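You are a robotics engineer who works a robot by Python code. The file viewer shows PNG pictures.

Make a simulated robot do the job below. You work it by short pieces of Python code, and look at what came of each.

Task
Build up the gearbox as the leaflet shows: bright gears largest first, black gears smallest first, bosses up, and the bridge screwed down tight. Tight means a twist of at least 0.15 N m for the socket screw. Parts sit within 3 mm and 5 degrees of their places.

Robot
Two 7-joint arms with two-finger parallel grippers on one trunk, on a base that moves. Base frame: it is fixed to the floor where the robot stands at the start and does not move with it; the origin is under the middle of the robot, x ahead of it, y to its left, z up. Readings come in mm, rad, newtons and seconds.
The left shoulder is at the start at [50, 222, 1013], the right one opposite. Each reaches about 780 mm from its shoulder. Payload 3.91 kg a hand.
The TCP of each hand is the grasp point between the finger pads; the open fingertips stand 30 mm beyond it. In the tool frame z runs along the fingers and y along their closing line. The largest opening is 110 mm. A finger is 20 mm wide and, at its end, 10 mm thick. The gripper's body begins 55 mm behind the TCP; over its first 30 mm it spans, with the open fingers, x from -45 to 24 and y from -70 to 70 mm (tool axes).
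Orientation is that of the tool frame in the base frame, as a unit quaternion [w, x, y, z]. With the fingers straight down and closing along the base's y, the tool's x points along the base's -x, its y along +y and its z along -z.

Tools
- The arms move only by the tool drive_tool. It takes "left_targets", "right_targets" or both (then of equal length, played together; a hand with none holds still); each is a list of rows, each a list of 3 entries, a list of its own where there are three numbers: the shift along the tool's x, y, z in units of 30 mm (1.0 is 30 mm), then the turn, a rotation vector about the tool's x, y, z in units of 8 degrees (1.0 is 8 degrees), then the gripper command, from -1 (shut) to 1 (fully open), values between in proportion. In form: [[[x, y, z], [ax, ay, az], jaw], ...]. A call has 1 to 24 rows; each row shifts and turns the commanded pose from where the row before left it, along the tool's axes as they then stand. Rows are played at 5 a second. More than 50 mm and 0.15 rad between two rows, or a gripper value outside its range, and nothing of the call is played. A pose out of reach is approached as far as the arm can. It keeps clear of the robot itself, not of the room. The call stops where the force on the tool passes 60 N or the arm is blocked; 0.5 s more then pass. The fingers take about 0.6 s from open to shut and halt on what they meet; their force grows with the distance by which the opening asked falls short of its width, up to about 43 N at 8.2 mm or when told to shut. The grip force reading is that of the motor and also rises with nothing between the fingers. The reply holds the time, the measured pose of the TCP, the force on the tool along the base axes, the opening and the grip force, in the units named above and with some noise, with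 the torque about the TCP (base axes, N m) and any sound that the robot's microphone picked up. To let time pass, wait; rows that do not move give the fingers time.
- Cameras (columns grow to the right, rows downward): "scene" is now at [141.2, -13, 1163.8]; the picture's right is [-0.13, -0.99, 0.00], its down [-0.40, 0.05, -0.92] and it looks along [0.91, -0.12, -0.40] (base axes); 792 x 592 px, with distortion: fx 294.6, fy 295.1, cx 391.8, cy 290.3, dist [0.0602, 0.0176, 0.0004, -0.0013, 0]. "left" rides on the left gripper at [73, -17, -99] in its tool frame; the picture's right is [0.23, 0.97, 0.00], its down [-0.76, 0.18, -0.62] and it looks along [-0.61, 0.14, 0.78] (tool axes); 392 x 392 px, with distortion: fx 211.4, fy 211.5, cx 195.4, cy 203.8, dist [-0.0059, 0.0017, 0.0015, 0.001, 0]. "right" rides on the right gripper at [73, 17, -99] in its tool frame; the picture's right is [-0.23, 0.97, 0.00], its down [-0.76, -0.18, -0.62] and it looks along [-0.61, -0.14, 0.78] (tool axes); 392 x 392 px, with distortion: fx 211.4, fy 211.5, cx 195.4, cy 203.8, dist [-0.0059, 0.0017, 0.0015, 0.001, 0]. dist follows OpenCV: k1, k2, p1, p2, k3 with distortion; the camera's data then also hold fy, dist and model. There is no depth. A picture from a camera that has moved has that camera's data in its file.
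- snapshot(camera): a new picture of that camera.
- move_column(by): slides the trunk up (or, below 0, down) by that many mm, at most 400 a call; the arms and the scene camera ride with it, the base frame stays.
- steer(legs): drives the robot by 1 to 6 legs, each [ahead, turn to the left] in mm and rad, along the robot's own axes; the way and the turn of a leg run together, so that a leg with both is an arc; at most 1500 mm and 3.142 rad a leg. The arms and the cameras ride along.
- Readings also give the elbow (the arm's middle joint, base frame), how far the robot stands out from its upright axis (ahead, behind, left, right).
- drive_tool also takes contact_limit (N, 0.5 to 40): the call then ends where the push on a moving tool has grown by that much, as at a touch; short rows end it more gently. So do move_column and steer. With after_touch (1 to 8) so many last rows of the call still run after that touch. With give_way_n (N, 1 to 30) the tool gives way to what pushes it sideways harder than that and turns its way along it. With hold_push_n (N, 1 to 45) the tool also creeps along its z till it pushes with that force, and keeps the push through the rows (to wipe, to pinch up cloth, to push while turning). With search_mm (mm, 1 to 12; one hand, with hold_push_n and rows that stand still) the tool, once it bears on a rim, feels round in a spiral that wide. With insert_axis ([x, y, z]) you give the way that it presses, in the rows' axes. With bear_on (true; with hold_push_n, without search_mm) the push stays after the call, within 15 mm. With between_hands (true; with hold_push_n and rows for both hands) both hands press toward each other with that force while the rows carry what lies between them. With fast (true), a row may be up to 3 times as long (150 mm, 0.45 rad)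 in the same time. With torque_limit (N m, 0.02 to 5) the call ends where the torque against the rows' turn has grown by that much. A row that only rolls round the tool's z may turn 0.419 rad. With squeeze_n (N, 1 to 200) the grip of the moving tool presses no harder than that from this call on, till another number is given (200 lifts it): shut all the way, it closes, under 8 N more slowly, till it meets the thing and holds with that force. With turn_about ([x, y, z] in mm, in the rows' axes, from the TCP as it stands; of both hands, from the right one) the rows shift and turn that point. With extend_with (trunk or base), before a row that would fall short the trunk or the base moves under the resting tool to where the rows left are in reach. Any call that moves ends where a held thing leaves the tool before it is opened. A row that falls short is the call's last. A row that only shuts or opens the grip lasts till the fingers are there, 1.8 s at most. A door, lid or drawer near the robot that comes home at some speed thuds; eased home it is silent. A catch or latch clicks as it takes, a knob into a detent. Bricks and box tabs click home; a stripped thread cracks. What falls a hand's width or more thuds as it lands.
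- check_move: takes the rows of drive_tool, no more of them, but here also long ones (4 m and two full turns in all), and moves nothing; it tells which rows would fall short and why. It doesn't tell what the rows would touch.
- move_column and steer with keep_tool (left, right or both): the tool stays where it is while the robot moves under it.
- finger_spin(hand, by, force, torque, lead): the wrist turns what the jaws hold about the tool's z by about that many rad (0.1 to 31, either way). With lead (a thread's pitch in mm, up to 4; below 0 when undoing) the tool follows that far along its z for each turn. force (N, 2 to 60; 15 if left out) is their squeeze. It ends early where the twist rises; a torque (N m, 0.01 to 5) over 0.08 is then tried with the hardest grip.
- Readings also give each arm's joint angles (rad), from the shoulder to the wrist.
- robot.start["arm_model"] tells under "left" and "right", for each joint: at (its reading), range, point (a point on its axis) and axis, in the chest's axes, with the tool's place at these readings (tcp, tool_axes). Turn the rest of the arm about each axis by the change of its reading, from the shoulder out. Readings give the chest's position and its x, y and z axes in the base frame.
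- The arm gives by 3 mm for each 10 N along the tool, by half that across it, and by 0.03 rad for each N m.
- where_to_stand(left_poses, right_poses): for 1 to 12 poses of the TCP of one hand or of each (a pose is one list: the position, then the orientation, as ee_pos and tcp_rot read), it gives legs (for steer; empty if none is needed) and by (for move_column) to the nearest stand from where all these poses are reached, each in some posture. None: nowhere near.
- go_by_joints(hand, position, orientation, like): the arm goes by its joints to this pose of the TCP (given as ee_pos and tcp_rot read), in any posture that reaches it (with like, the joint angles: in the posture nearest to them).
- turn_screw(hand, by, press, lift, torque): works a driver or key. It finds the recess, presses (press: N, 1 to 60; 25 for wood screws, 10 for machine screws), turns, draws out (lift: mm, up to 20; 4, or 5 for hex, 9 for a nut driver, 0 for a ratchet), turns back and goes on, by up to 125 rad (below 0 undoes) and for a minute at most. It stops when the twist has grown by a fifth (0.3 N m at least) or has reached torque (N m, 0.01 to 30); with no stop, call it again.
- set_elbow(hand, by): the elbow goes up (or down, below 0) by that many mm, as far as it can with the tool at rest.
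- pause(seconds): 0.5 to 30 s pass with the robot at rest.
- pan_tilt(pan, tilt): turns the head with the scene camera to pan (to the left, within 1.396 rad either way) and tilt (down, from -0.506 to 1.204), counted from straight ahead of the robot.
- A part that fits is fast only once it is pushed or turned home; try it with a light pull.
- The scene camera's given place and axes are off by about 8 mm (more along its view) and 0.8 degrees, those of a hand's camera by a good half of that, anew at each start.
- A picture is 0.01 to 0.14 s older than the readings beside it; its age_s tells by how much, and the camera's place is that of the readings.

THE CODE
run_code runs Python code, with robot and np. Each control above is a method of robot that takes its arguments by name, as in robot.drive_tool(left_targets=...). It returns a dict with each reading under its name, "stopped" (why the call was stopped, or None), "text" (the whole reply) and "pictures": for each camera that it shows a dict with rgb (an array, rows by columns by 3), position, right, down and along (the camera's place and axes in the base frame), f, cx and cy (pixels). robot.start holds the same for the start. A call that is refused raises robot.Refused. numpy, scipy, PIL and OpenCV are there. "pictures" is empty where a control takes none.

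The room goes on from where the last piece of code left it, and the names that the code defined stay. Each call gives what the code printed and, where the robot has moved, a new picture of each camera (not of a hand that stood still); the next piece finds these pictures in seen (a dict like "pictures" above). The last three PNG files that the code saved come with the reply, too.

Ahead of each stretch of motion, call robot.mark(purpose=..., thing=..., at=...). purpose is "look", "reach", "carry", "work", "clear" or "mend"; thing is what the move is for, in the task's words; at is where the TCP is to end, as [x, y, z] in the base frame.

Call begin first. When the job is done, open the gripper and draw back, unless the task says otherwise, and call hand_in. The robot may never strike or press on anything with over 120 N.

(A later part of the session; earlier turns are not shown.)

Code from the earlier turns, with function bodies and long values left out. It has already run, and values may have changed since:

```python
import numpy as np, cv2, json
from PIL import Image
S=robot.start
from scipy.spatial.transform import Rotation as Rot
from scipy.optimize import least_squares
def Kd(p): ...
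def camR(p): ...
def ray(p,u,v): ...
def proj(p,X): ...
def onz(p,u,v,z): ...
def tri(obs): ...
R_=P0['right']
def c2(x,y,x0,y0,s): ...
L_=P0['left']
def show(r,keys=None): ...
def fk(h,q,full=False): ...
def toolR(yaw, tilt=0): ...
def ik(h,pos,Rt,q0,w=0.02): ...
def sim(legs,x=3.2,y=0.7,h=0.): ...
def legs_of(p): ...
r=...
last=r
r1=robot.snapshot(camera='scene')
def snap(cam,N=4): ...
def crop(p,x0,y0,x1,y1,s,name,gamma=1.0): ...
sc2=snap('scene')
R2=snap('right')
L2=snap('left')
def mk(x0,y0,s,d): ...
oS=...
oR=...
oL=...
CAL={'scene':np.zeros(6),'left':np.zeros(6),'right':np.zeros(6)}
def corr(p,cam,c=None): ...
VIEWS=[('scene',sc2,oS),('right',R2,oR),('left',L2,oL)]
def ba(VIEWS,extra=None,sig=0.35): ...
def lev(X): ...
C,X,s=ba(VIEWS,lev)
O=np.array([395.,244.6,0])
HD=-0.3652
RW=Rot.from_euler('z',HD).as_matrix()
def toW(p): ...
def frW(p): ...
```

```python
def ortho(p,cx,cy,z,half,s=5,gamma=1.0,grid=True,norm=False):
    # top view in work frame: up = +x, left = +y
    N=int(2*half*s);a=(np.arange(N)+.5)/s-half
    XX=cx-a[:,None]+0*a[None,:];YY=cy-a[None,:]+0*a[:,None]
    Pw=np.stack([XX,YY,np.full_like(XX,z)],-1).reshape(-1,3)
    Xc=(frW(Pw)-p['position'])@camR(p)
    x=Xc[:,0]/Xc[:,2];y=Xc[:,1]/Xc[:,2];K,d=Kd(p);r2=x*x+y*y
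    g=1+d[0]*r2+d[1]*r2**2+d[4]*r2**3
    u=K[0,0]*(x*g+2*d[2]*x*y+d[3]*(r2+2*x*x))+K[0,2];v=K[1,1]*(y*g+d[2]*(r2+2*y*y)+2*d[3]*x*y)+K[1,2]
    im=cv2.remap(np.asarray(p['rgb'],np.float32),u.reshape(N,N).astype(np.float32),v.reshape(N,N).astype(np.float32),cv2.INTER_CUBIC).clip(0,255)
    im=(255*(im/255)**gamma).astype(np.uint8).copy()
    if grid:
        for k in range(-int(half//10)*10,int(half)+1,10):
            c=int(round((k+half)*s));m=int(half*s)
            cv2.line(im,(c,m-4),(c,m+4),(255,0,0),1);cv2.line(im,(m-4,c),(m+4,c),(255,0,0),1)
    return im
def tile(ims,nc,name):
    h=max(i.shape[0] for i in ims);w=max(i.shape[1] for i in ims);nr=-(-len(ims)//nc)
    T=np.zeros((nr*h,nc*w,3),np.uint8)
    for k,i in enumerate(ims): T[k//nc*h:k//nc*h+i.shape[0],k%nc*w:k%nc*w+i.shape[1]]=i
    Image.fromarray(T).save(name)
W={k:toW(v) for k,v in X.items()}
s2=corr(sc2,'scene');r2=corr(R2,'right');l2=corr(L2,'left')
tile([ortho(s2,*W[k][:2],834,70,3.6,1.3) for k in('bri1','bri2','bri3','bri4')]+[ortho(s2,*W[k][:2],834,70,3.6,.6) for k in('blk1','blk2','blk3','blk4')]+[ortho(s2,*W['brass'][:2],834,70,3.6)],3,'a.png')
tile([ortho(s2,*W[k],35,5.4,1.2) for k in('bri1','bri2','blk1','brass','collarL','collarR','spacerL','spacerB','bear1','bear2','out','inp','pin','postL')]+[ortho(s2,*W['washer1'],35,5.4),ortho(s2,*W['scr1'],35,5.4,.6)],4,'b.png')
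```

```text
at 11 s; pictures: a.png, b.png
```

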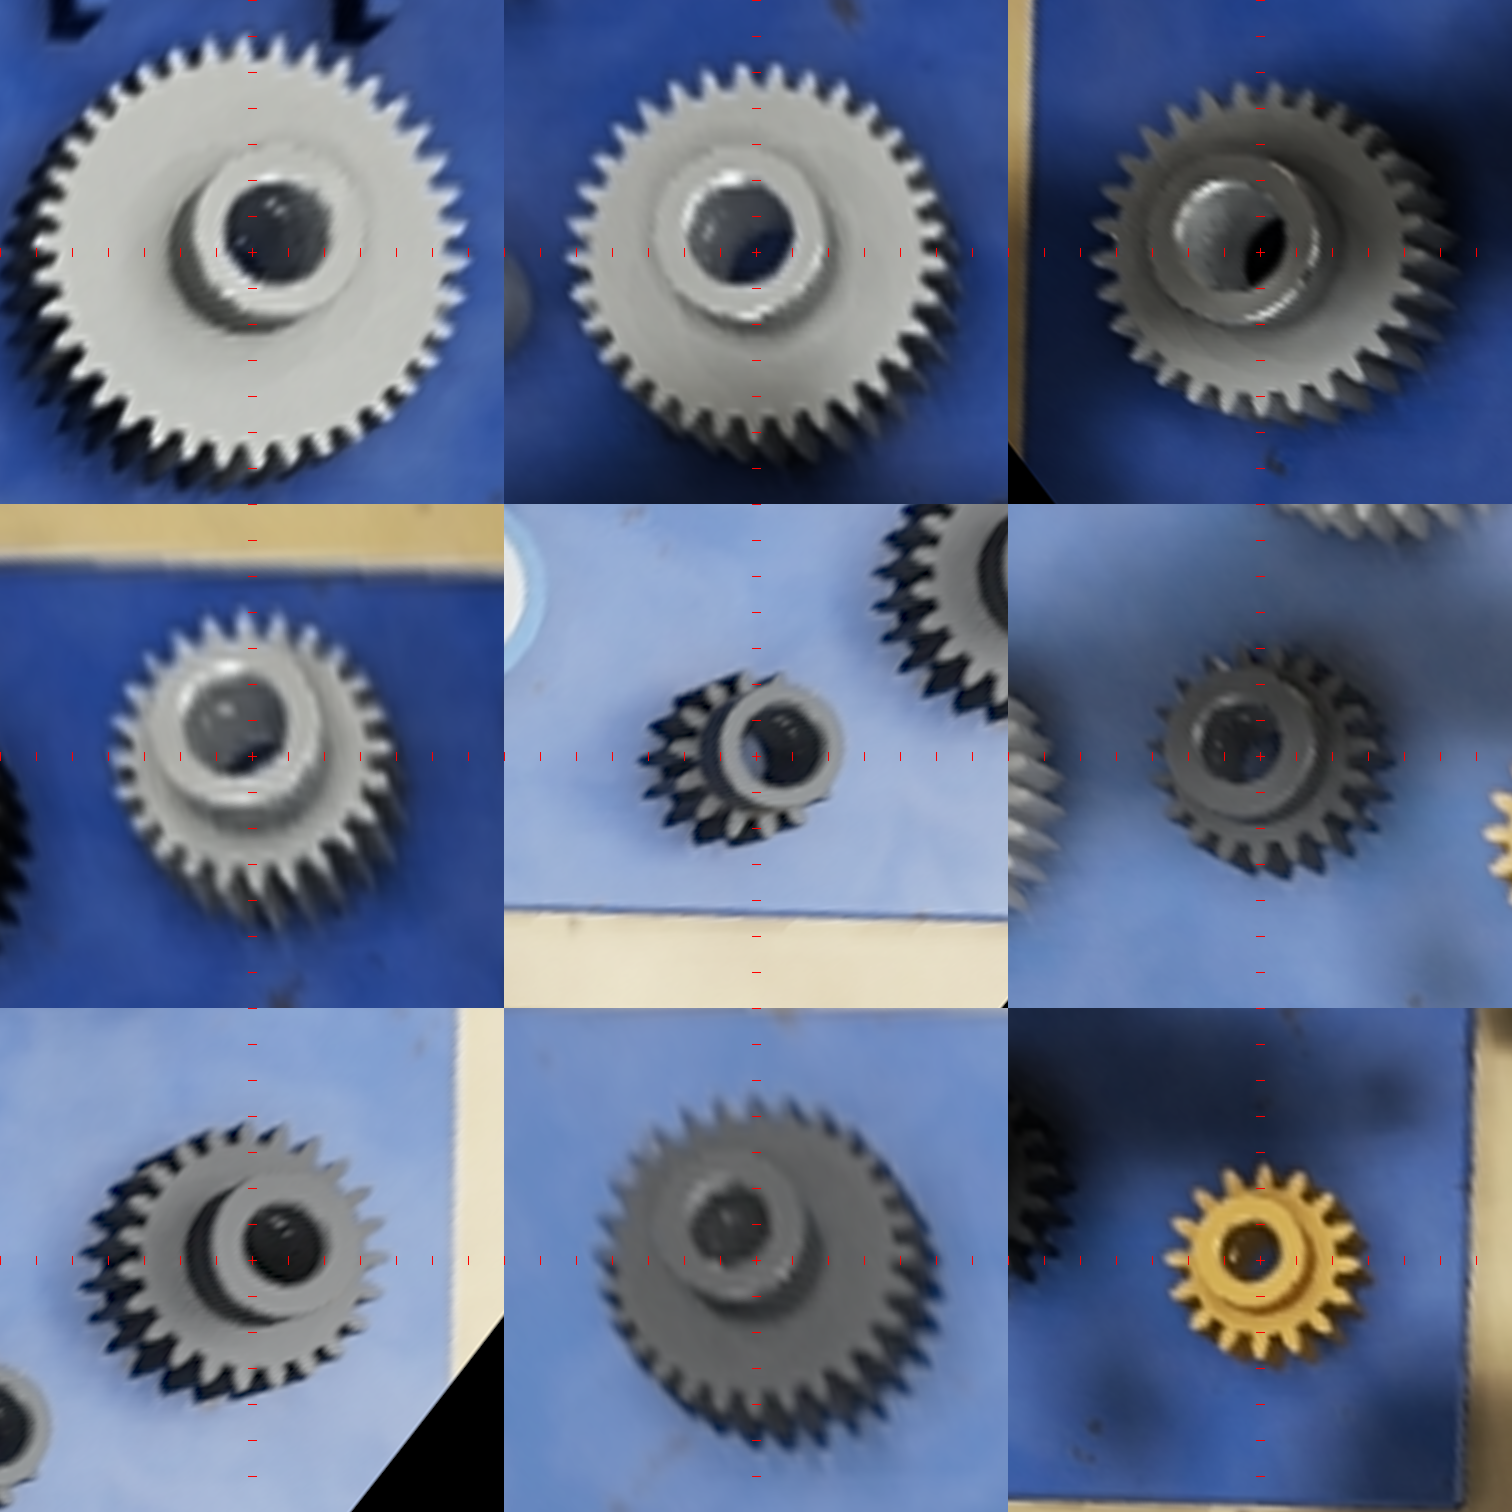

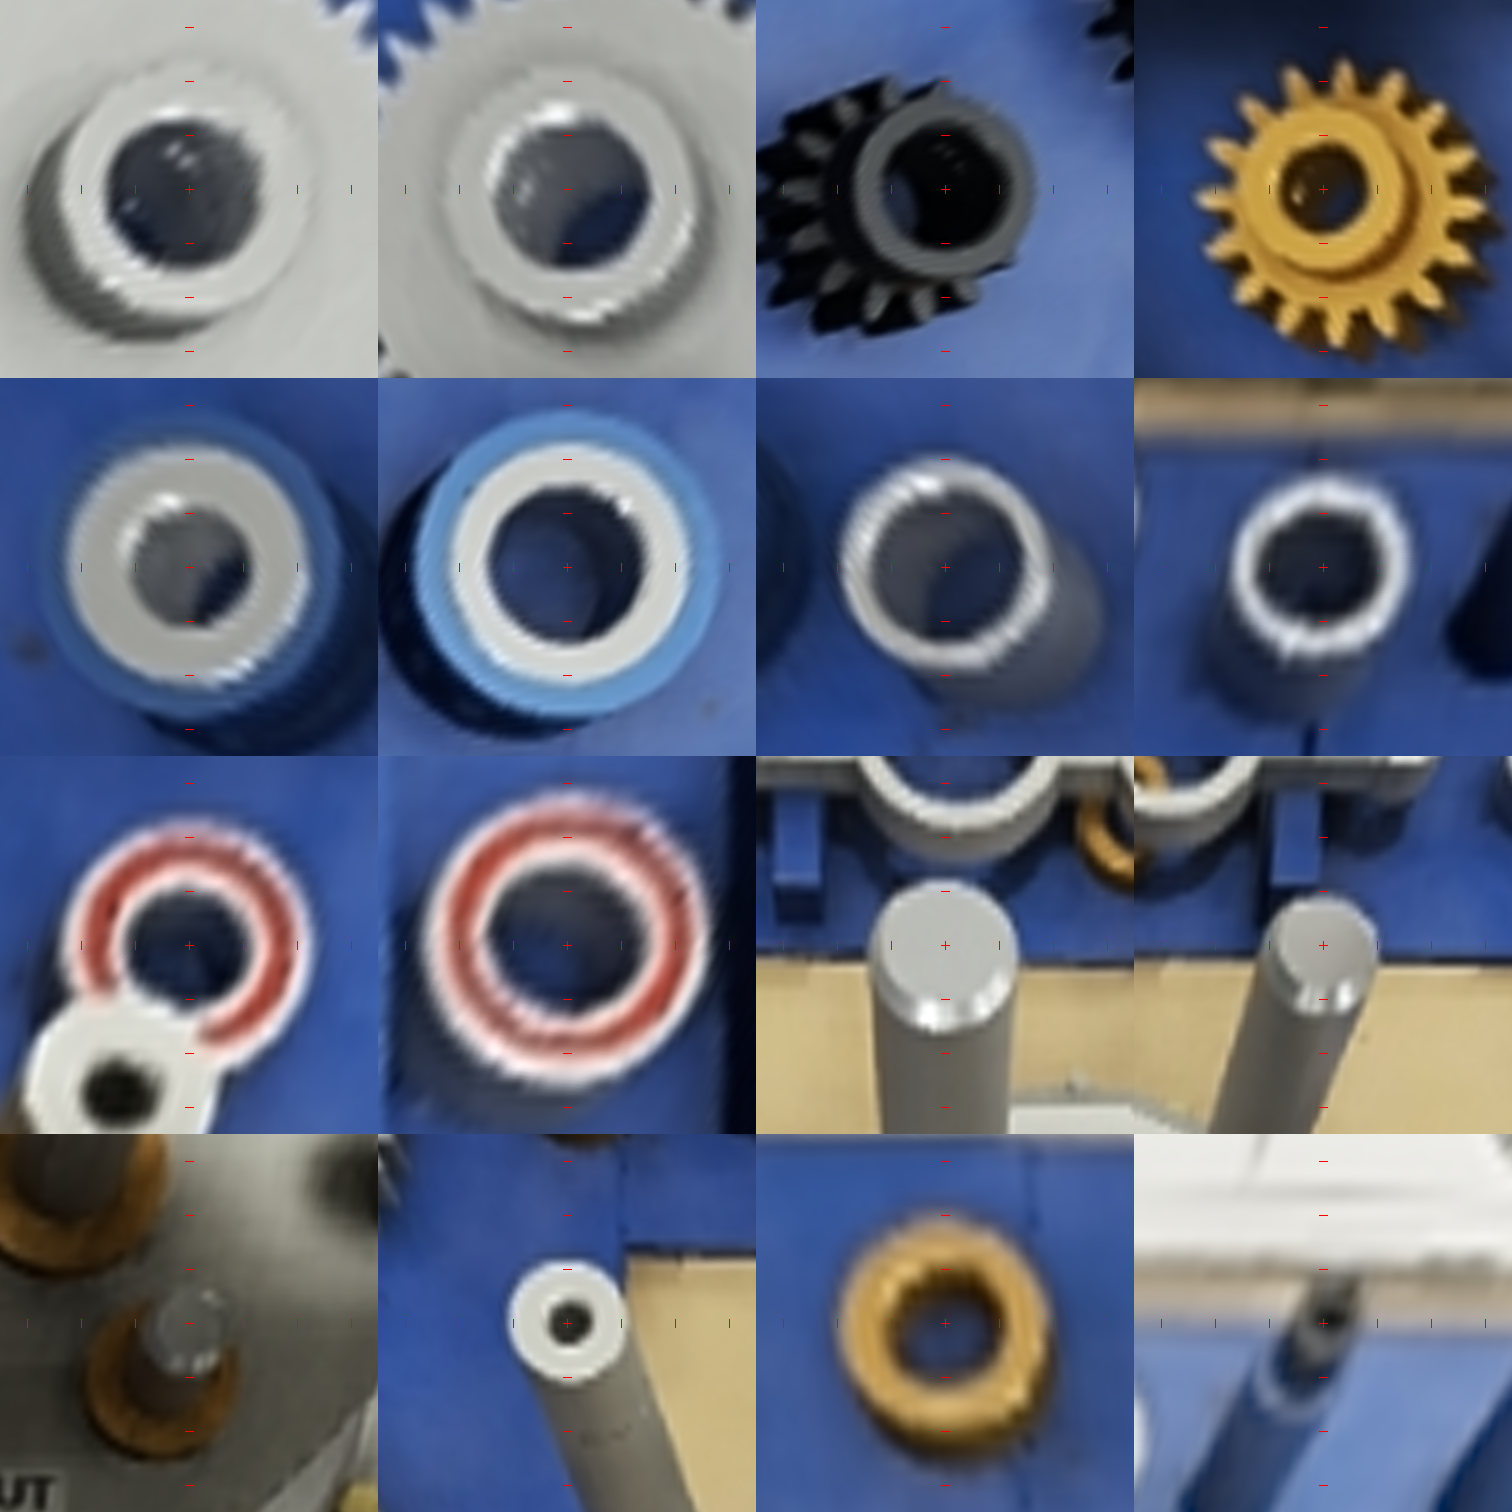

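```python
def q2R(q): return Rot.from_quat([q[1],q[2],q[3],q[0]]).as_matrix()
def R2q(Rm):
    q=Rot.from_matrix(Rm).as_quat();return [float(q[3]),float(q[0]),float(q[1]),float(q[2])]
def pose(r,h): return np.array(r[h+'_ee_pos'],float),q2R(r[h+'_tcp_rot'])
for h,p in(('left',L2),('right',R2),('left',L_),('right',R_)):
    pos,Rt=pose(last if p is L2 or p is R2 else S,h)
    print(h,((p['position']-pos)@Rt).round(2),(Rt.T@camR(p)).T.round(4).tolist())
def camtool(h,p,c=None):
    sg=1 if h=='left' else -1
    q=dict(p);q['position']=np.array([73.,-17*sg,-99]);
    al=np.array([-.606,.1415*sg,.7828]);ri=np.array([.227*sg,.974,0]);q['along']=al;q['right']=ri;q['down']=np.cross(al,ri)
    return corr(q,h,c)
def overlay(p,lines,x0,y0,x1,y1,s,gamma=1.,cols=None):
    im=crop(p,x0,y0,x1,y1,s,None,gamma).copy()
    for i,Ln in enumerate(lines):
        uv=proj(p,Ln);uv=((uv-[x0,y0]+.5)*s-.5)
        cv2.polylines(im,[np.round(uv*8).astype(np.int32)],False,(255,0,0) if cols is None else cols[i],1,cv2.LINE_AA,3)
    return im
def fingers(w):
    Ls=[]
    for sg in(-1,1):
        y=sg*w/2
        Ls.append([[10,y,-55],[10,y,30],[-10,y,30],[-10,y,-55]]);Ls.append([[10,y,30],[10,y+sg*10,30],[10,y+sg*10,0]])
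        Ls.append([[10,y,0],[-10,y,0]])
    Ls.append([[24,y,-55] for y in np.linspace(-70,70,9)])
    return Ls
Image.fromarray(overlay(camtool('left',L2,np.zeros(6)),fingers(110),0,110,392,330,4,.6)).save('a.png')
Image.fromarray(overlay(camtool('right',R2,np.zeros(6)),fingers(110),0,110,392,330,4,.6)).save('b.png')
```

```text
left [ 73.32 -15.39 -99.05] [[0.2266, 0.974, -0.001], [-0.7613, 0.1764, -0.6239], [-0.6075, 0.1422, 0.7815]]
right [ 71.82  19.6  -98.1 ] [[-0.2261, 0.9741, 0.001], [-0.7609, -0.1759, -0.6246], [-0.6083, -0.142, 0.7809]]
left [ 72.61 -18.79 -97.11] [[0.2259, 0.9742, -0.0021], [-0.7632, 0.1756, -0.6219], [-0.6055, 0.1421, 0.7831]]
right [ 71.37  17.11 -99.27] [[-0.224, 0.9746, 0.0027], [-0.7635, -0.1737, -0.622], [-0.6057, -0.1414, 0.783]]
at 11 s; pictures: a.png, b.png
```

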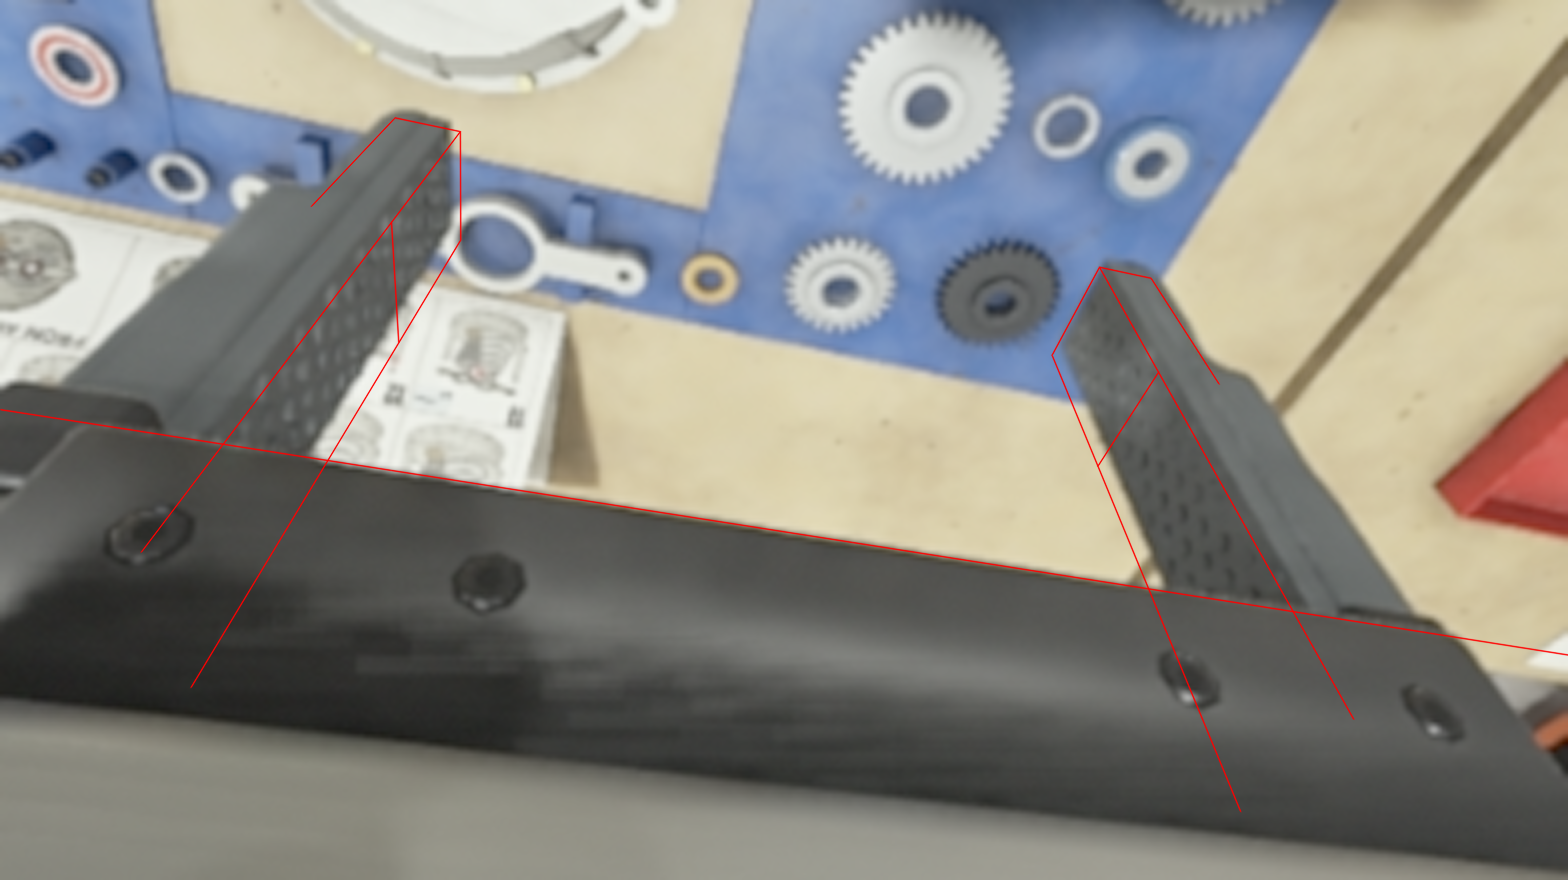

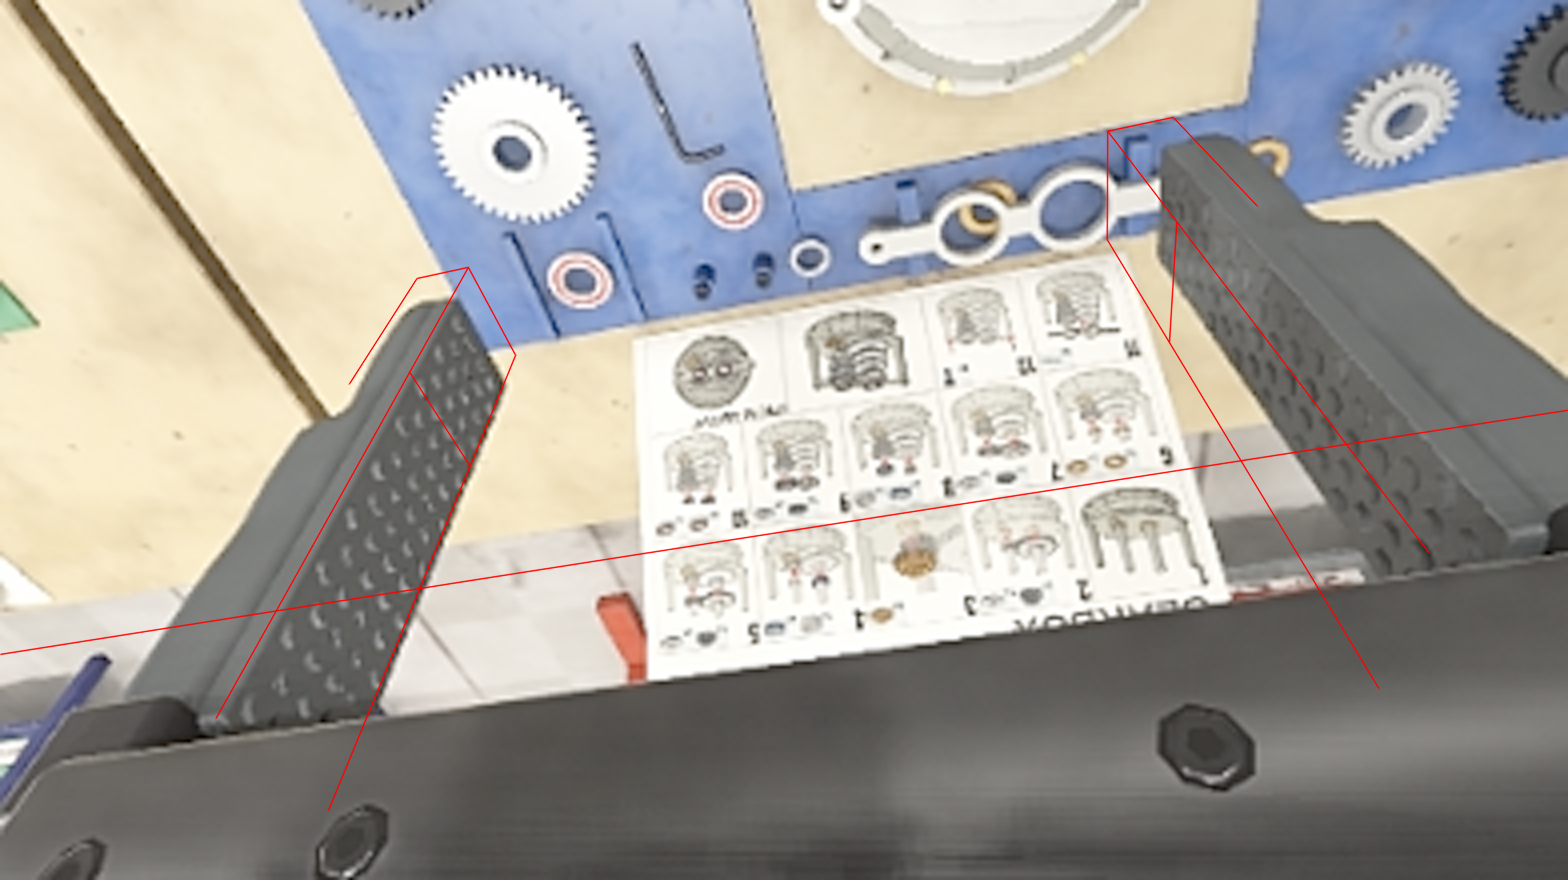

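```python
def fkw(r,h):
    p,Rt=fk(h,r[h+'_joint angles']);Rc=np.array(r['chest axes']).T
    return np.array(r['chest position'])+Rc@p,Rc@Rt
for rr,ps in((S,{'left':L_,'right':R_}),(last,{'left':L2,'right':R2})):
    for h in('left','right'):
        p,Rt=fkw(rr,h);pm,Rm=pose(rr,h)
        print(h,'read-fk',(pm-p).round(1),Rot.from_matrix(Rm@Rt.T).as_rotvec().round(4),'cam in fk tool',((ps[h]['position']-p)@Rt).round(1),(Rt.T@camR(ps[h]))[:,2].round(4))
for i in range(4):
    for c in('left','scene'):
        p=robot.snapshot(camera=c)['pictures'][c];print(c,p['position'],p['along'],p['right'],p['age_s'],p['rgb'][100,100])
print(robot.check_move(right_targets=[[[0,0,1],[0,0,0],1]]))
```

```text
left read-fk [-0.8  0.9  1.7] [-0.0013 -0.0038  0.0003] cam in fk tool [ 73.8 -17.8 -98.6] [-0.6084  0.1412  0.781 ]
right read-fk [0.8 0.6 0.8] [ 0.0024 -0.0004 -0.0034] cam in fk tool [  70.6   17.7 -100.1] [-0.6055 -0.1415  0.7832]
left read-fk [ 0.1 -1.1 -0.3] [0.0021 0.0005 0.0009] cam in fk tool [ 72.7 -16.6 -98.8] [-0.6064  0.1441  0.782 ]
right read-fk [-0.5 -1.6  0.8] [ 0.0018  0.0009 -0.0038] cam in fk tool [ 71.4  18.1 -99.1] [-0.6066 -0.1432  0.7821]
left [ 662.7  262.  1343. ] [ 0.6167 -0.0833 -0.7827] [0.1352 0.9908 0.0012] 0.025 [231 236 231]
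scene [ 505.9  201.8 1233.5] [ 0.5424 -0.2082 -0.8139] [-0.3583 -0.9336  0.    ] 0.018 [39 38 36]
left [ 662.7  262.  1343. ] [ 0.6167 -0.0833 -0.7827] [0.1352 0.9908 0.0012] 0.025 [240 246 241]
scene [ 505.9  201.8 1233.5] [ 0.5424 -0.2082 -0.8139] [-0.3583 -0.9336  0.    ] 0.018 [38 37 34]
left [ 662.7  262.  1343. ] [ 0.6167 -0.0833 -0.7827] [0.1352 0.9908 0.0012] 0.025 [236 242 237]
scene [ 505.9  201.8 1233.5] [ 0.5424 -0.2082 -0.8139] [-0.3583 -0.9336  0.    ] 0.018 [37 37 34]
left [ 662.7  262.  1343. ] [ 0.6167 -0.0833 -0.7827] [0.1352 0.9908 0.0012] 0.025 [225 230 224]
scene [ 505.9  201.8 1233.5] [ 0.5424 -0.2082 -0.8139] [-0.3583 -0.9336  0.    ] 0.018 [38 38 35]
{'stopped': None, 'text': 'every row is in reach', 'every row is in reach': '', 'pictures': {}}
at 11 s; pictures: scene
```

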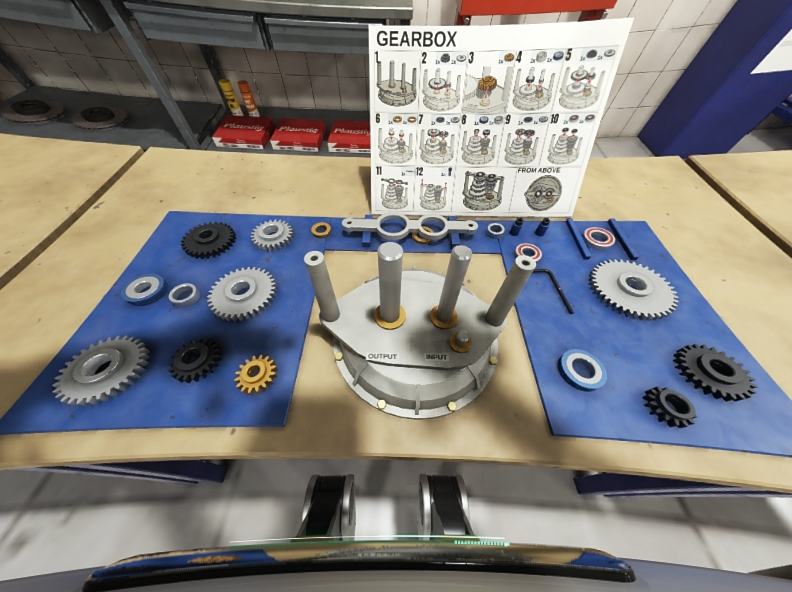

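```python
def gridcrop(p,x0,y0,x1,y1,s,gamma=1.,step=10):
    im=crop(p,x0,y0,x1,y1,s,None,gamma).copy()
    for u in range(-(-x0//step)*step,x1,step):
        for v in range(-(-y0//step)*step,y1,step):
            cv2.circle(im,(int((u-x0+.5)*s),int((v-y0+.5)*s)),1,(255,0,0),-1)
        cv2.putText(im,str(u),(int((u-x0+.5)*s)-12,12),0,.4,(255,0,0))
    for v in range(-(-y0//step)*step,y1,step): cv2.putText(im,str(v),(0,int((v-y0+.5)*s)+4),0,.4,(255,0,0))
    return im
tile([gridcrop(L2,65,130,125,190,12,.5),gridcrop(L2,255,165,315,225,12,.5),gridcrop(R2,70,175,130,235,12,.5),gridcrop(R2,280,135,340,195,12,.5)],2,'a.png')
tile([gridcrop(L2,0,200,392,320,4,.5,20),gridcrop(R2,0,230,392,350,4,.5,20)],1,'b.png')
```

```text
at 11 s; pictures: a.png, b.png
```

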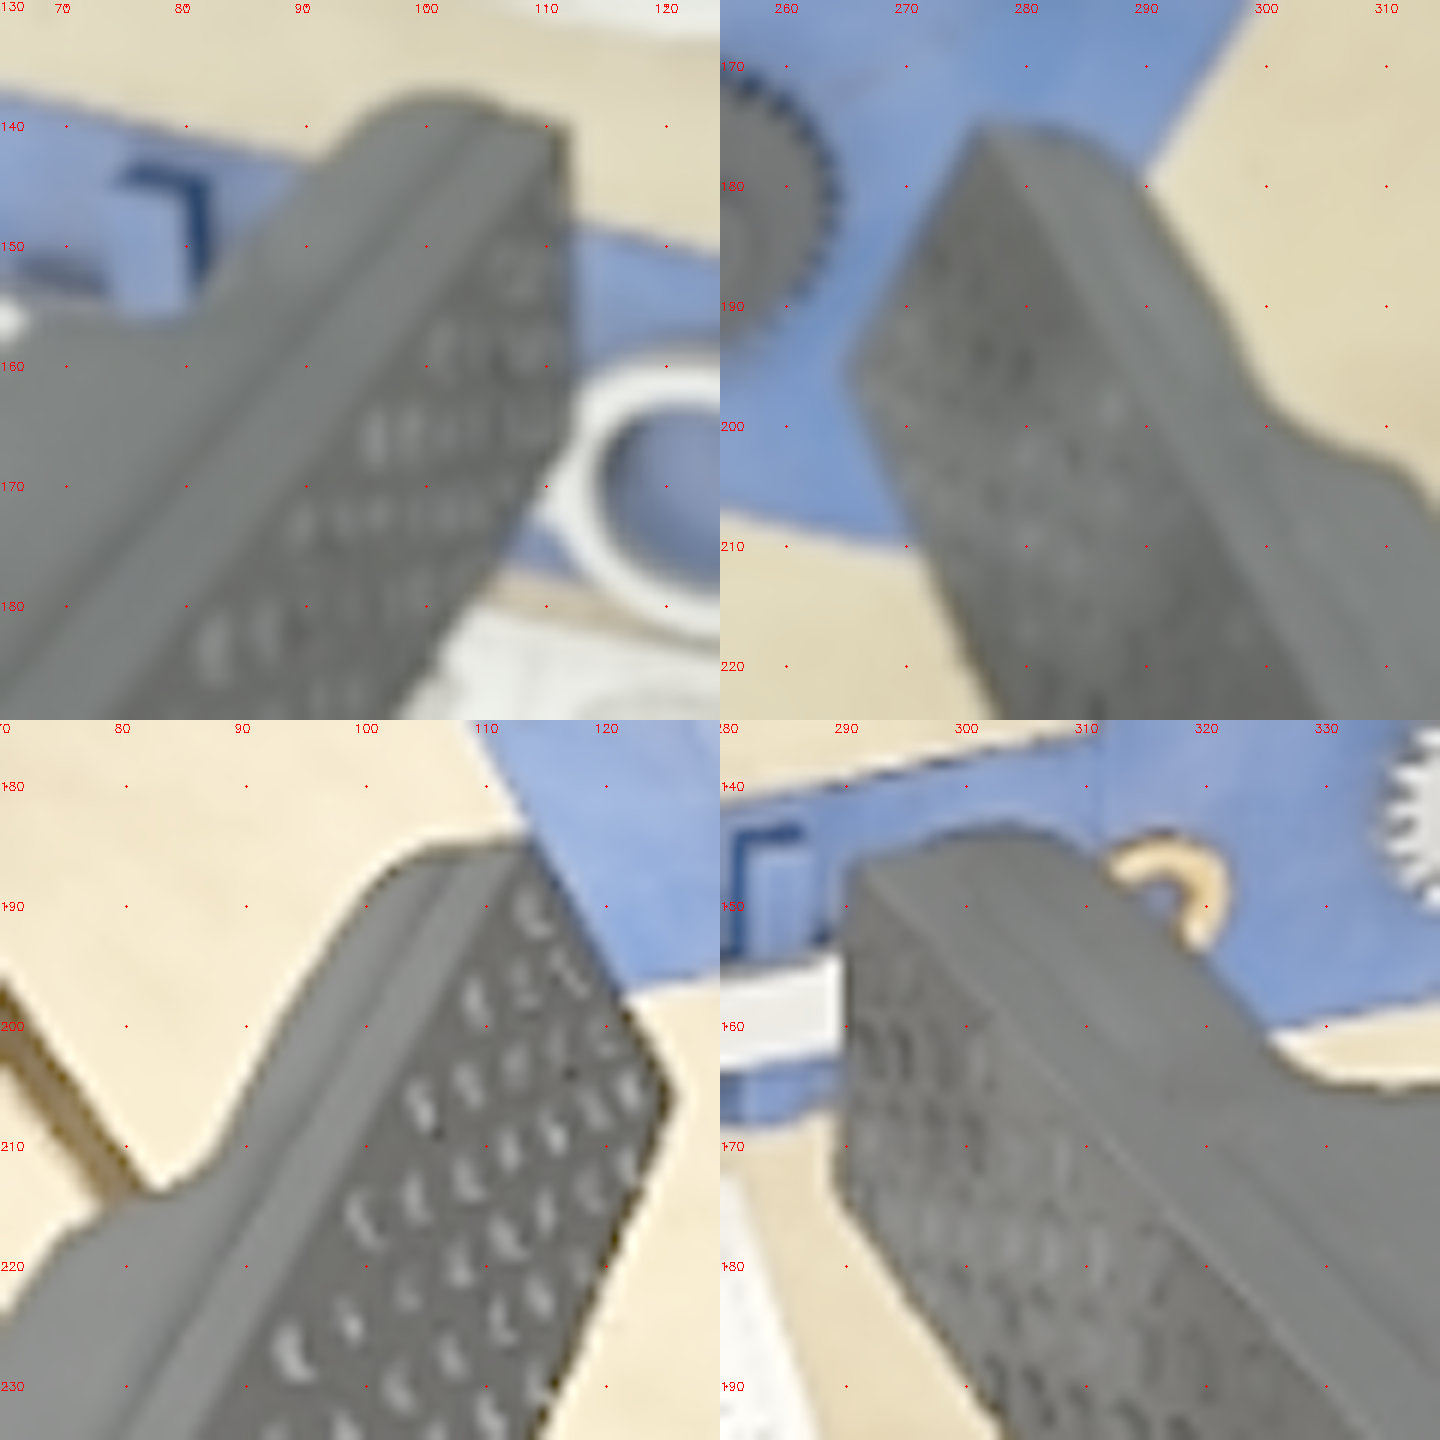

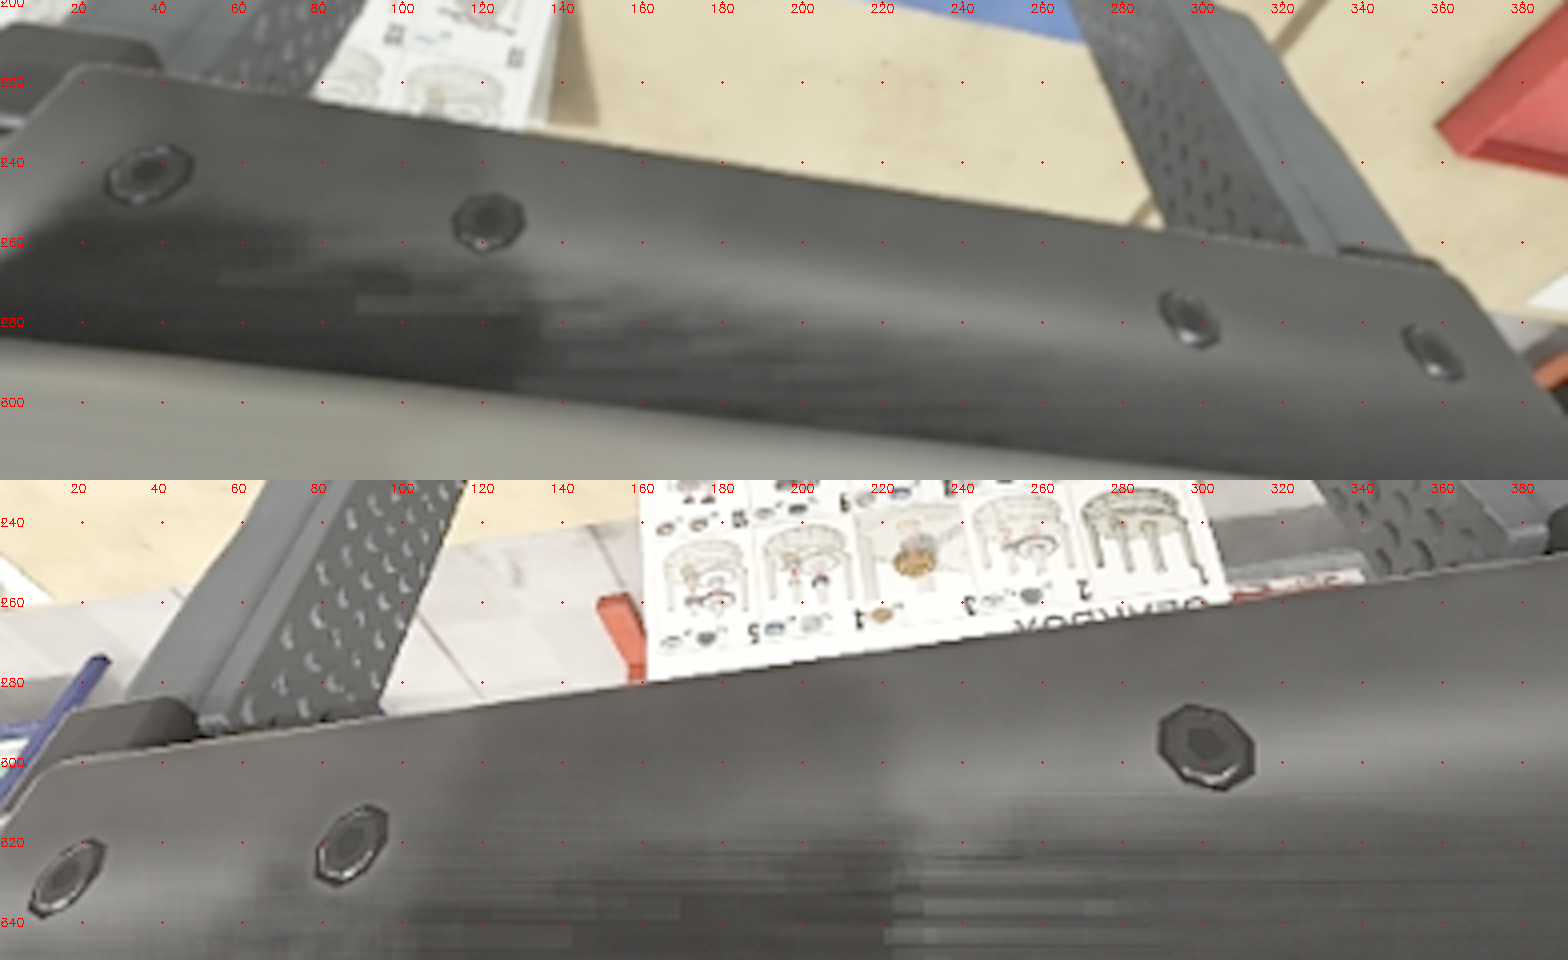

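```python
FT={'left':dict(c=[(112,139.7),(112.8,165.5),(276.3,174.3),(264.6,195.8)],s=[(36.7,243.2),(121.6,254.9),(296.8,279.3),(357.8,287.6)],e=[(-1,97.5,189.5),(-1,78,222),(1,277.5,224.5),(1,290,255)]),
'right':dict(c=[(113.8,184.2),(125.8,205.8),(290.2,146.3),(288.6,173.3)],s=[(16.3,329),(87.3,320.8),(301,296.2)],e=[(-1,113.5,234.5),(-1,94.5,285),(1,303,194.5),(1,342,254)])}
PIC={'left':L2,'right':R2}
def tool_res(C,g):
    hw,tip,sb,sa,sbb,sx,sz=g;res=[np.array([(hw-10)/.5,(tip-30)/.5,sb/.5,(sx-24)/3])]
    for h in FT:
        p=camtool(h,PIC[h],C[h]);y=55+sb
        res.append(((proj(p,[[hw,-y,tip],[-hw,-y,tip],[hw,y,tip],[-hw,y,tip]])-FT[h]['c'])/.5).ravel())
        Sx=[[sx,yy,sz] for yy in(-sa,-sbb,sbb,sa)][:len(FT[h]['s'])]
        res.append(((proj(p,Sx)-FT[h]['s'])/.5).ravel())
        for sg,u,v in FT[h]['e']:
            a,b=proj(p,[[-hw,sg*y,tip],[-hw,sg*y,-20]]);d=(b-a)/np.linalg.norm(b-a)
            res.append([((u-a[0])*d[1]-(v-a[1])*d[0])/.7])
    return np.concatenate(res)
G=np.array([10,30,0,45,25,24,-62.])
def nudge(p,e):
    q=dict(p);q['position']=np.array(p['position'])+e[:3];Rn=Rot.from_rotvec(e[3:]).as_matrix()@camR(p);q['right'],q['down'],q['along']=Rn.T;return q
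def ba(VIEWS,extra=None,sig=0.35):
    names=sorted({k for _,_,o in VIEWS for k in o if sum(k in v[2] for v in VIEWS)>1})
    X0=np.array([tri([(corr(p,c),*o[k]) for c,p,o in VIEWS if k in o])[0] for k in names])
    cams=['scene','left','right'];pri={'scene':[5,5,8,.009,.009,.009],'left':[3,3,5,.006,.006,.006],'right':[3,3,5,.006,.006,.006]}
    nv=len(VIEWS)
    def un(x): return {c:x[6*i:6*i+6] for i,c in enumerate(cams)},x[18:25],x[25:25+6*nv].reshape(nv,6),dict(zip(names,x[25+6*nv:].reshape(-1,3)))
    def f(x):
        C,g,E,X=un(x);res=[]
        for (c,p,o),e in zip(VIEWS,E):
            ks=[k for k in o if k in X]
            res.append(((proj(nudge(corr(p,c,C[c]),e),[X[k] for k in ks])-np.array([o[k] for k in ks]))/sig).ravel())
            res.append(e/[.9,.9,.9,.002,.002,.002])
        for c in cams: res.append(C[c]/pri[c])
        res.append(tool_res(C,g))
        if extra: res.append(extra(X))
        return np.concatenate(res)
    s=least_squares(f,np.r_[np.concatenate([CAL[c] for c in cams]),G,np.zeros(6*nv),X0.ravel()],loss='soft_l1',f_scale=2,x_scale='jac',max_nfev=40)
    return (*un(s.x),s)
C,g,E,X,s=ba(VIEWS,lev)
np.set_printoptions(suppress=True,linewidth=160)
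print({k:v.round(4) for k,v in C.items()},g.round(2),E.round(3),np.sqrt(np.mean(s.fun**2)))
print(tool_res(C,g).round(1))
CAL.update(C);G=g
W={k:toW(v) for k,v in X.items()}
for k,v in W.items(): print(k,v.round(1))
```

```text
{'scene': array([ 4.3183, -2.3787, -1.6435,  0.0132,  0.0039, -0.0049]), 'left': array([-0.1441,  0.6246,  2.4456, -0.0073,  0.    ,  0.0014]), 'right': array([-2.9853, -5.2164, 12.3824,  0.0035,  0.0011,  0.0038])} [  9.39  29.88   0.36  45.88  25.24  22.87 -62.97] [[-0.    -0.138  0.06  -0.    -0.     0.   ]
 [ 0.043  0.073  0.21   0.     0.002  0.   ]
 [-0.042  0.065 -0.272  0.001 -0.001 -0.   ]] 0.565297008677061
[-1.2 -0.2  0.7 -0.4  0.8 -0.3 -0.1  0.5 -0.5 -0.2 -0.  -1.  -0.3  0.1  0.1  0.2  0.5 -0.1 -0.4  0.1 -0.6  0.3  0.5 -0.2 -0.3 -0.5  0.3  0.  -0.4  0.4  0.4
  1.6 -0.  -0.1 -0.1 -0.1 -0.3 -0.  -1.   0.9  0.2 -2.1]
b1 [301.1  71.6 826.3]
b2 [234.    6.7 826. ]
b3 [231.5 -87.  826.1]
b4 [ 295.9 -155.9  826.5]
b5 [460.3 -92.1 826.2]
b6 [461.7   2.2 826.1]
bear1 [ 509.2 -262.9  831.1]
bear2 [ 549.2 -406.3  829.1]
blk1 [ 238.8 -360.9  840.8]
blk2 [297.1 271.4 840.9]
blk3 [ 287.2 -440.3  841.2]
blk4 [537.8 340.2 841.2]
brL [573.6  77.8 845.3]
brR [ 569.2 -161.4  843.1]
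brass [275.2 182.9 837.9]
bri1 [ 428.9 -408.1  840.5]
bri2 [415.6 242.5 840.9]
bri3 [287.3 381.2 840.8]
bri4 [554.3 226.9 840.9]
collarL [421.  397.2 833.1]
collarR [ 283.9 -274.8  832.9]
inp [ 343.7  -81.9 1004.2]
mL [527.6 125.6 815.3]
mLfr [210.4 132.4 815.5]
mR [ 520.  -217.9  815.7]
mRfl [ 202.3 -212.9  815.7]
out [ 345.4   -4.4 1004.4]
pin [ 303.5 -100.5  889.3]
postL [347.7  82.4 987.6]
postR [ 342.4 -155.5  987.3]
scr1 [ 571.8 -253.3  852.1]
scr2 [ 570.8 -304.5  851.8]
spacerB [ 570.9 -214.9  833.1]
spacerL [410.2 333.7 832.8]
washer1 [573.9 135.9 828.3]
at 11 s; pictures: none, as the robot has not moved
```

```python
s2=corr(sc2,'scene');r2=corr(R2,'right');l2=corr(L2,'left')
# seat height from the bronze washers
for nm,a,b in(('out',c2(524,610,295,205,5.5),c2(971,362,50,0,4.4)),('inp',c2(820,613,295,205,5.5),c2(828,395,50,0,4.4)),('pin',c2(911,751,295,205,5.5),c2(779,318,50,0,4.4))):
    Xs,e=tri([(s2,*a),(r2,*b)]);print(nm,toW(Xs).round(1),e)
print('washer2',toW(onz(r2,*c2(868,711,50,0,4.4),823)),toW(onz(s2,*c2(706,160,295,205,5.5),823)))
CH=np.array([0,0,1132.5])
def ikW(h,p,Rt,q0): return ik(h,np.array(p,float)-CH,Rt,np.array(q0,float))
qR=np.array(last['right_joint angles']);qL=np.array(last['left_joint angles'])
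def seq(h,q,poses):
    for nm,p,Rt in poses:
        q,e=ikW(h,p,Rt,q);pos,_,pp,_=fk(h,q,True)
        print(nm,q.round(2),'err',round(e,1),'elbow',(pp[3]+CH).round(0),'wrist',(pp[5]+CH).round(0))
    return q
def tcp_for(pt,Rt,off): return np.array(pt,float)-Rt@np.array(off,float)
for yaw0,yaw1 in((0,0),(-.6,0),(-1.0,-.25)):
    print(yaw0,yaw1)
    a=-np.radians(35);Ra=toolR(yaw0,a);Rb=toolR(yaw1,a);off=[-8,0,30]
    seq('right',qR,[('pick',tcp_for([429,-408,835],Ra,off),Ra),('up',tcp_for([400,-300,1040],Ra,off),Ra),('hover',tcp_for([345,-4,1040],Rb,off),Rb),('seat',tcp_for([345,-4,874],Rb,off),Rb),('hoverin',tcp_for([344,-82,1040],Rb,off),Rb),('seatin',tcp_for([344,-82,874],Rb,off),Rb)])
print('vertical')
R0=toolR(0)
seq('right',qR,[('pick',[429,-408,865],R0),('hover',[345,-4,1070],R0),('seat',[345,-4,950],R0)])
```

```text
out [347.3  -3.5 864.4] [array([-0.4, -0.3]), array([-0.3, -0.1])]
inp [343.7 -81.  870.3] [array([-0.7, -0.6]), array([-0.5, -0.3])]
pin [ 303.2 -100.5  869.7] [array([0.1, 0.1]), array([0., 0.])]
washer2 [565.39367835 -67.96666909 823.        ] [565.1764706  -70.01341818 823.        ]
0 0
pick [ 1.31  0.81 -1.49  0.96 -1.57  1.97 -2.97] err 5.9 elbow [ 262. -425. 1078.] wrist [ 544. -404. 1022.]
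up [ 2.18  0.7  -2.29  1.33 -0.8   1.98 -2.68] err 0.0 elbow [ 252. -403. 1258.] wrist [ 520. -300. 1225.]
hover [ 2.13  0.12 -2.06  1.38 -0.41  1.66 -2.15] err 0.0 elbow [ 307. -239. 1282.] wrist [ 465.   -4. 1225.]
seat [ 1.84  0.06 -2.22  1.4  -0.58  1.36 -2.23] err 0.0 elbow [ 341. -223. 1200.] wrist [ 465.   -4. 1059.]
hoverin [ 2.19  0.33 -2.13  1.55 -0.47  1.67 -2.22] err 0.0 elbow [ 290. -303. 1290.] wrist [ 464.  -82. 1225.]
seatin [ 1.89  0.28 -2.27  1.57 -0.66  1.35 -2.29] err 0.0 elbow [ 330. -288. 1210.] wrist [ 464.  -82. 1059.]
-0.6 0
pick [ 1.7   0.76 -2.5   0.83 -0.62  1.64 -2.76] err 0.0 elbow [ 275. -418. 1146.] wrist [ 528. -475. 1020.]
up [ 2.31  0.8  -2.48  1.36 -0.55  1.79 -2.26] err 0.0 elbow [ 220. -428. 1266.] wrist [ 499. -367. 1225.]
hover [ 2.17  0.09 -2.13  1.38 -0.35  1.64 -2.19] err 0.0 elbow [ 302. -233. 1292.] wrist [ 465.   -4. 1225.]
seat [ 1.87  0.03 -2.27  1.4  -0.52  1.33 -2.27] err 0.0 elbow [ 338. -215. 1209.] wrist [ 465.   -4. 1059.]
hoverin [ 2.23  0.3  -2.2   1.55 -0.42  1.65 -2.27] err 0.0 elbow [ 285. -296. 1300.] wrist [ 464.  -82. 1225.]
seatin [ 1.92  0.24 -2.33  1.57 -0.6   1.32 -2.33] err 0.0 elbow [ 329. -279. 1221.] wrist [ 464.  -82. 1059.]
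-1.0 -0.25
pick [ 1.77  0.88 -2.54  0.94 -0.49  1.5  -2.47] err 0.0 elbow [ 247. -445. 1156.] wrist [ 494. -509. 1020.]
up [ 2.42  0.94 -2.54  1.47 -0.51  1.62 -1.91] err 0.0 elbow [ 184. -457. 1260.] wrist [ 465. -401. 1225.]
hover [ 2.18  0.19 -2.13  1.47 -0.32  1.51 -1.99] err 0.0 elbow [ 298. -261. 1294.] wrist [ 461.  -34. 1225.]
seat [ 1.89  0.12 -2.27  1.49 -0.48  1.2  -2.09] err 0.0 elbow [ 337. -244. 1213.] wrist [ 461.  -34. 1059.]
hoverin [ 2.24  0.4  -2.21  1.61 -0.39  1.55 -2.07] err 0.0 elbow [ 277. -323. 1298.] wrist [ 460. -112. 1225.]
seatin [ 1.93  0.34 -2.33  1.63 -0.57  1.22 -2.16] err 0.0 elbow [ 322. -307. 1220.] wrist [ 460. -112. 1059.]
vertical
pick [ 2.08  1.1  -2.54  1.64 -1.35  1.07 -2.77] err 0.0 elbow [ 185. -482. 1190.] wrist [ 429. -408. 1055.]
hover [ 2.42  0.2  -2.04  1.83 -0.78  1.21 -1.86] err 0.0 elbow [ 252. -263. 1348.] wrist [ 345.   -4. 1260.]
seat [ 2.24  0.09 -2.21  1.93 -0.99  0.91 -1.73] err 0.0 elbow [ 290. -232. 1309.] wrist [ 345.   -4. 1140.]
at 11 s; pictures: none, as the robot has not moved
```

```python
from scipy.spatial.transform import Slerp
from scipy.interpolate import PchipInterpolator
ST={'r':last}; JAW={'left':110.,'right':110.}; LOG=[]
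def poseW(h,r=None):
    p,Rt=pose(r or ST['r'],h);return toW(p),RW.T@Rt
def j_(w): return float(np.clip(2*w/110-1,-1,1))
def curve(P,rad):
    P=[np.array(p,float) for p in P];out=[P[0]];idx=[0]
    for i in range(1,len(P)-1):
        a,b,c=P[i-1],P[i],P[i+1];la,lc=np.linalg.norm(a-b),np.linalg.norm(c-b)
        rr=rad[i-1] if np.ndim(rad) else rad
        da=min(rr,la*(1 if i==1 else .5)*.98);dc=min(rr,lc*(1 if i==len(P)-2 else .5)*.98)
        A=b+(a-b)/la*da;Cc=b+(c-b)/lc*dc
        for k,s in enumerate(np.linspace(0,1,21)):
            out.append((1-s)**2*A+2*s*(1-s)*b+s*s*Cc)
            if k==10: idx.append(len(out)-1)
    out.append(P[-1]);idx.append(len(out)-1);out=np.array(out)
    L=np.r_[0,np.cumsum(np.linalg.norm(np.diff(out,axis=0),axis=1)+1e-6)]
    return out,L,L[idx]
def plan(h,wps,step=42,rad=70,N=None,start=None,astep=.125):
    # wps: (pos, R or None, jaw mm or None); returns poses along a rounded path
    p0,R0=start or poseW(h);P=[p0];Rs=[R0];Js=[JAW[h]]
    for p,Rt,j in wps: P.append(np.array(p,float));Rs.append(Rs[-1] if Rt is None else Rt);Js.append(Js[-1] if j is None else j)
    pts,L,Lk=curve(P,rad);sl=Slerp(Lk,Rot.from_matrix(np.array(Rs)))
    ss=np.linspace(0,L[-1],400);rr=sl(ss);da=np.r_[0,(rr[1:]*rr[:-1].inv()).magnitude()]
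    cost=np.cumsum(np.maximum(np.r_[0,np.diff(ss)]/step,da/astep));T=cost[-1]
    if N is None: N=max(1,int(np.ceil(T+(1.0 if T>1.5 else 0))))
    w=np.ones(N)
    if N>2: w[0]=w[-1]=.5
    u=np.cumsum(w)/w.sum()*T;sk=np.clip(np.interp(u,cost,ss),0,L[-1])
    return [(np.array([np.interp(s,L,pts[:,k]) for k in range(3)]),sl(s).as_matrix(),float(np.interp(s,Lk,Js))) for s in sk],(p0,R0)
def rows_of(poses,start):
    p,Rt=start;rows=[]
    for p1,R1,j in poses:
        rows.append([[float(v) for v in Rt.T@(p1-p)/30],[float(v) for v in Rot.from_matrix(Rt.T@R1).as_rotvec()/np.radians(8)],j_(j)]);p,Rt=p1,R1
    return rows
def brief(r,hs):
    print('t',r.get('time_s'),'stopped:',r['stopped'])
    for h in hs:
        p,Rt=poseW(h,r);e=Rot.from_matrix(Rt@np.diag([-1.,1,-1])).as_euler('ZYX')
        print(' ',h,p.round(1),'yaw,tilt,roll',np.degrees([e[0],-e[1],e[2]]).round(1),'F',(np.array(r[h+'_contact_force'])@RW).round(1),'T',(np.array(r[h+'_torque'])@RW).round(2),'w',r[h+'_gripper_width'],'g',r[h+'_grip_force'],'q',r[h+'_joint angles'])
    known=('time_s','left_','right_','trunk travel','robot x','stands out','chest axes','head pan','chest position')
    for l in r['text'].split('\n'):
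        if not l.startswith(known): print('  >',l)
    print('  chest',toW(r['chest position']).round(1))
def drive(rows,quiet=False,**kw):
    r=robot.drive_tool(**{h+'_targets':v for h,v in rows.items()},**kw)
    ST['r']=r;LOG.append(r)
    for h,v in rows.items(): JAW[h]=(v[-1][2]+1)*55
    if not quiet: brief(r,list(rows))
    return r
def go(h,wps,step=42,rad=70,check=True,N=None,astep=.125,**kw):
    poses,st=plan(h,wps,step,rad,N,astep=astep);rows=rows_of(poses,st)
    assert len(rows)<=24,len(rows)
    if check:
        c=robot.check_move(**{h+'_targets':rows})['text']
        if 'every row is in reach' not in c: print('CHECK:',c);return None
    return drive({h:rows},**kw)
def chk(h,wps,start=None,**kw):
    poses,st=plan(h,wps,**kw);rows=rows_of(poses,st)
    if len(rows)>24: poses,st=plan(h,wps,N=24,**kw);rows=rows_of(poses,st)
    print(len(rows),robot.check_move(**{h+'_targets':rows})['text'])
def mark(purpose,thing,pW): robot.mark(purpose=purpose,thing=thing,at=[float(v) for v in frW(pW).round(0)])
aL=-np.radians(35);OFF=np.array([-8.5,0,30.])
Ra=toolR(-.6,aL)
pick=tcp_for([428.9,-408.1,835],Ra,OFF)
pre=pick+[0,0,55]
chk('right',[(pre+[-20,30,120],Ra,64),(pre,None,64),(pick,None,None),(pick+[0,0,150],None,None),(tcp_for([345,-4,1050],toolR(-.2,aL),OFF),toolR(-.2,aL),None),(tcp_for([345,-4,885],toolR(-.2,aL),OFF),None,None)])
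mark('reach','largest bright gear',pre)
r=go('right',[(pre+[-15,25,130],Ra,64),(pre,None,64)],rad=120)
```

```text
24 every row is in reach
t 14.6 stopped: None
  right [ 438.8 -414.3  917.3] yaw,tilt,roll [-34.2 -35.1  -0. ] F [ 0.5  0.4 -0.6] T [-0.04  0.03  0.01] w 64.8 g 0.0 q [1.705, 0.874, -2.133, 0.892, -0.895, 1.81, -2.616]
  > right joints allow a turn about the tool's z of: [5.585, -0.349]
  chest [  -0.2   -0.1 1132.4]
at 15 s; pictures: scene, right
```

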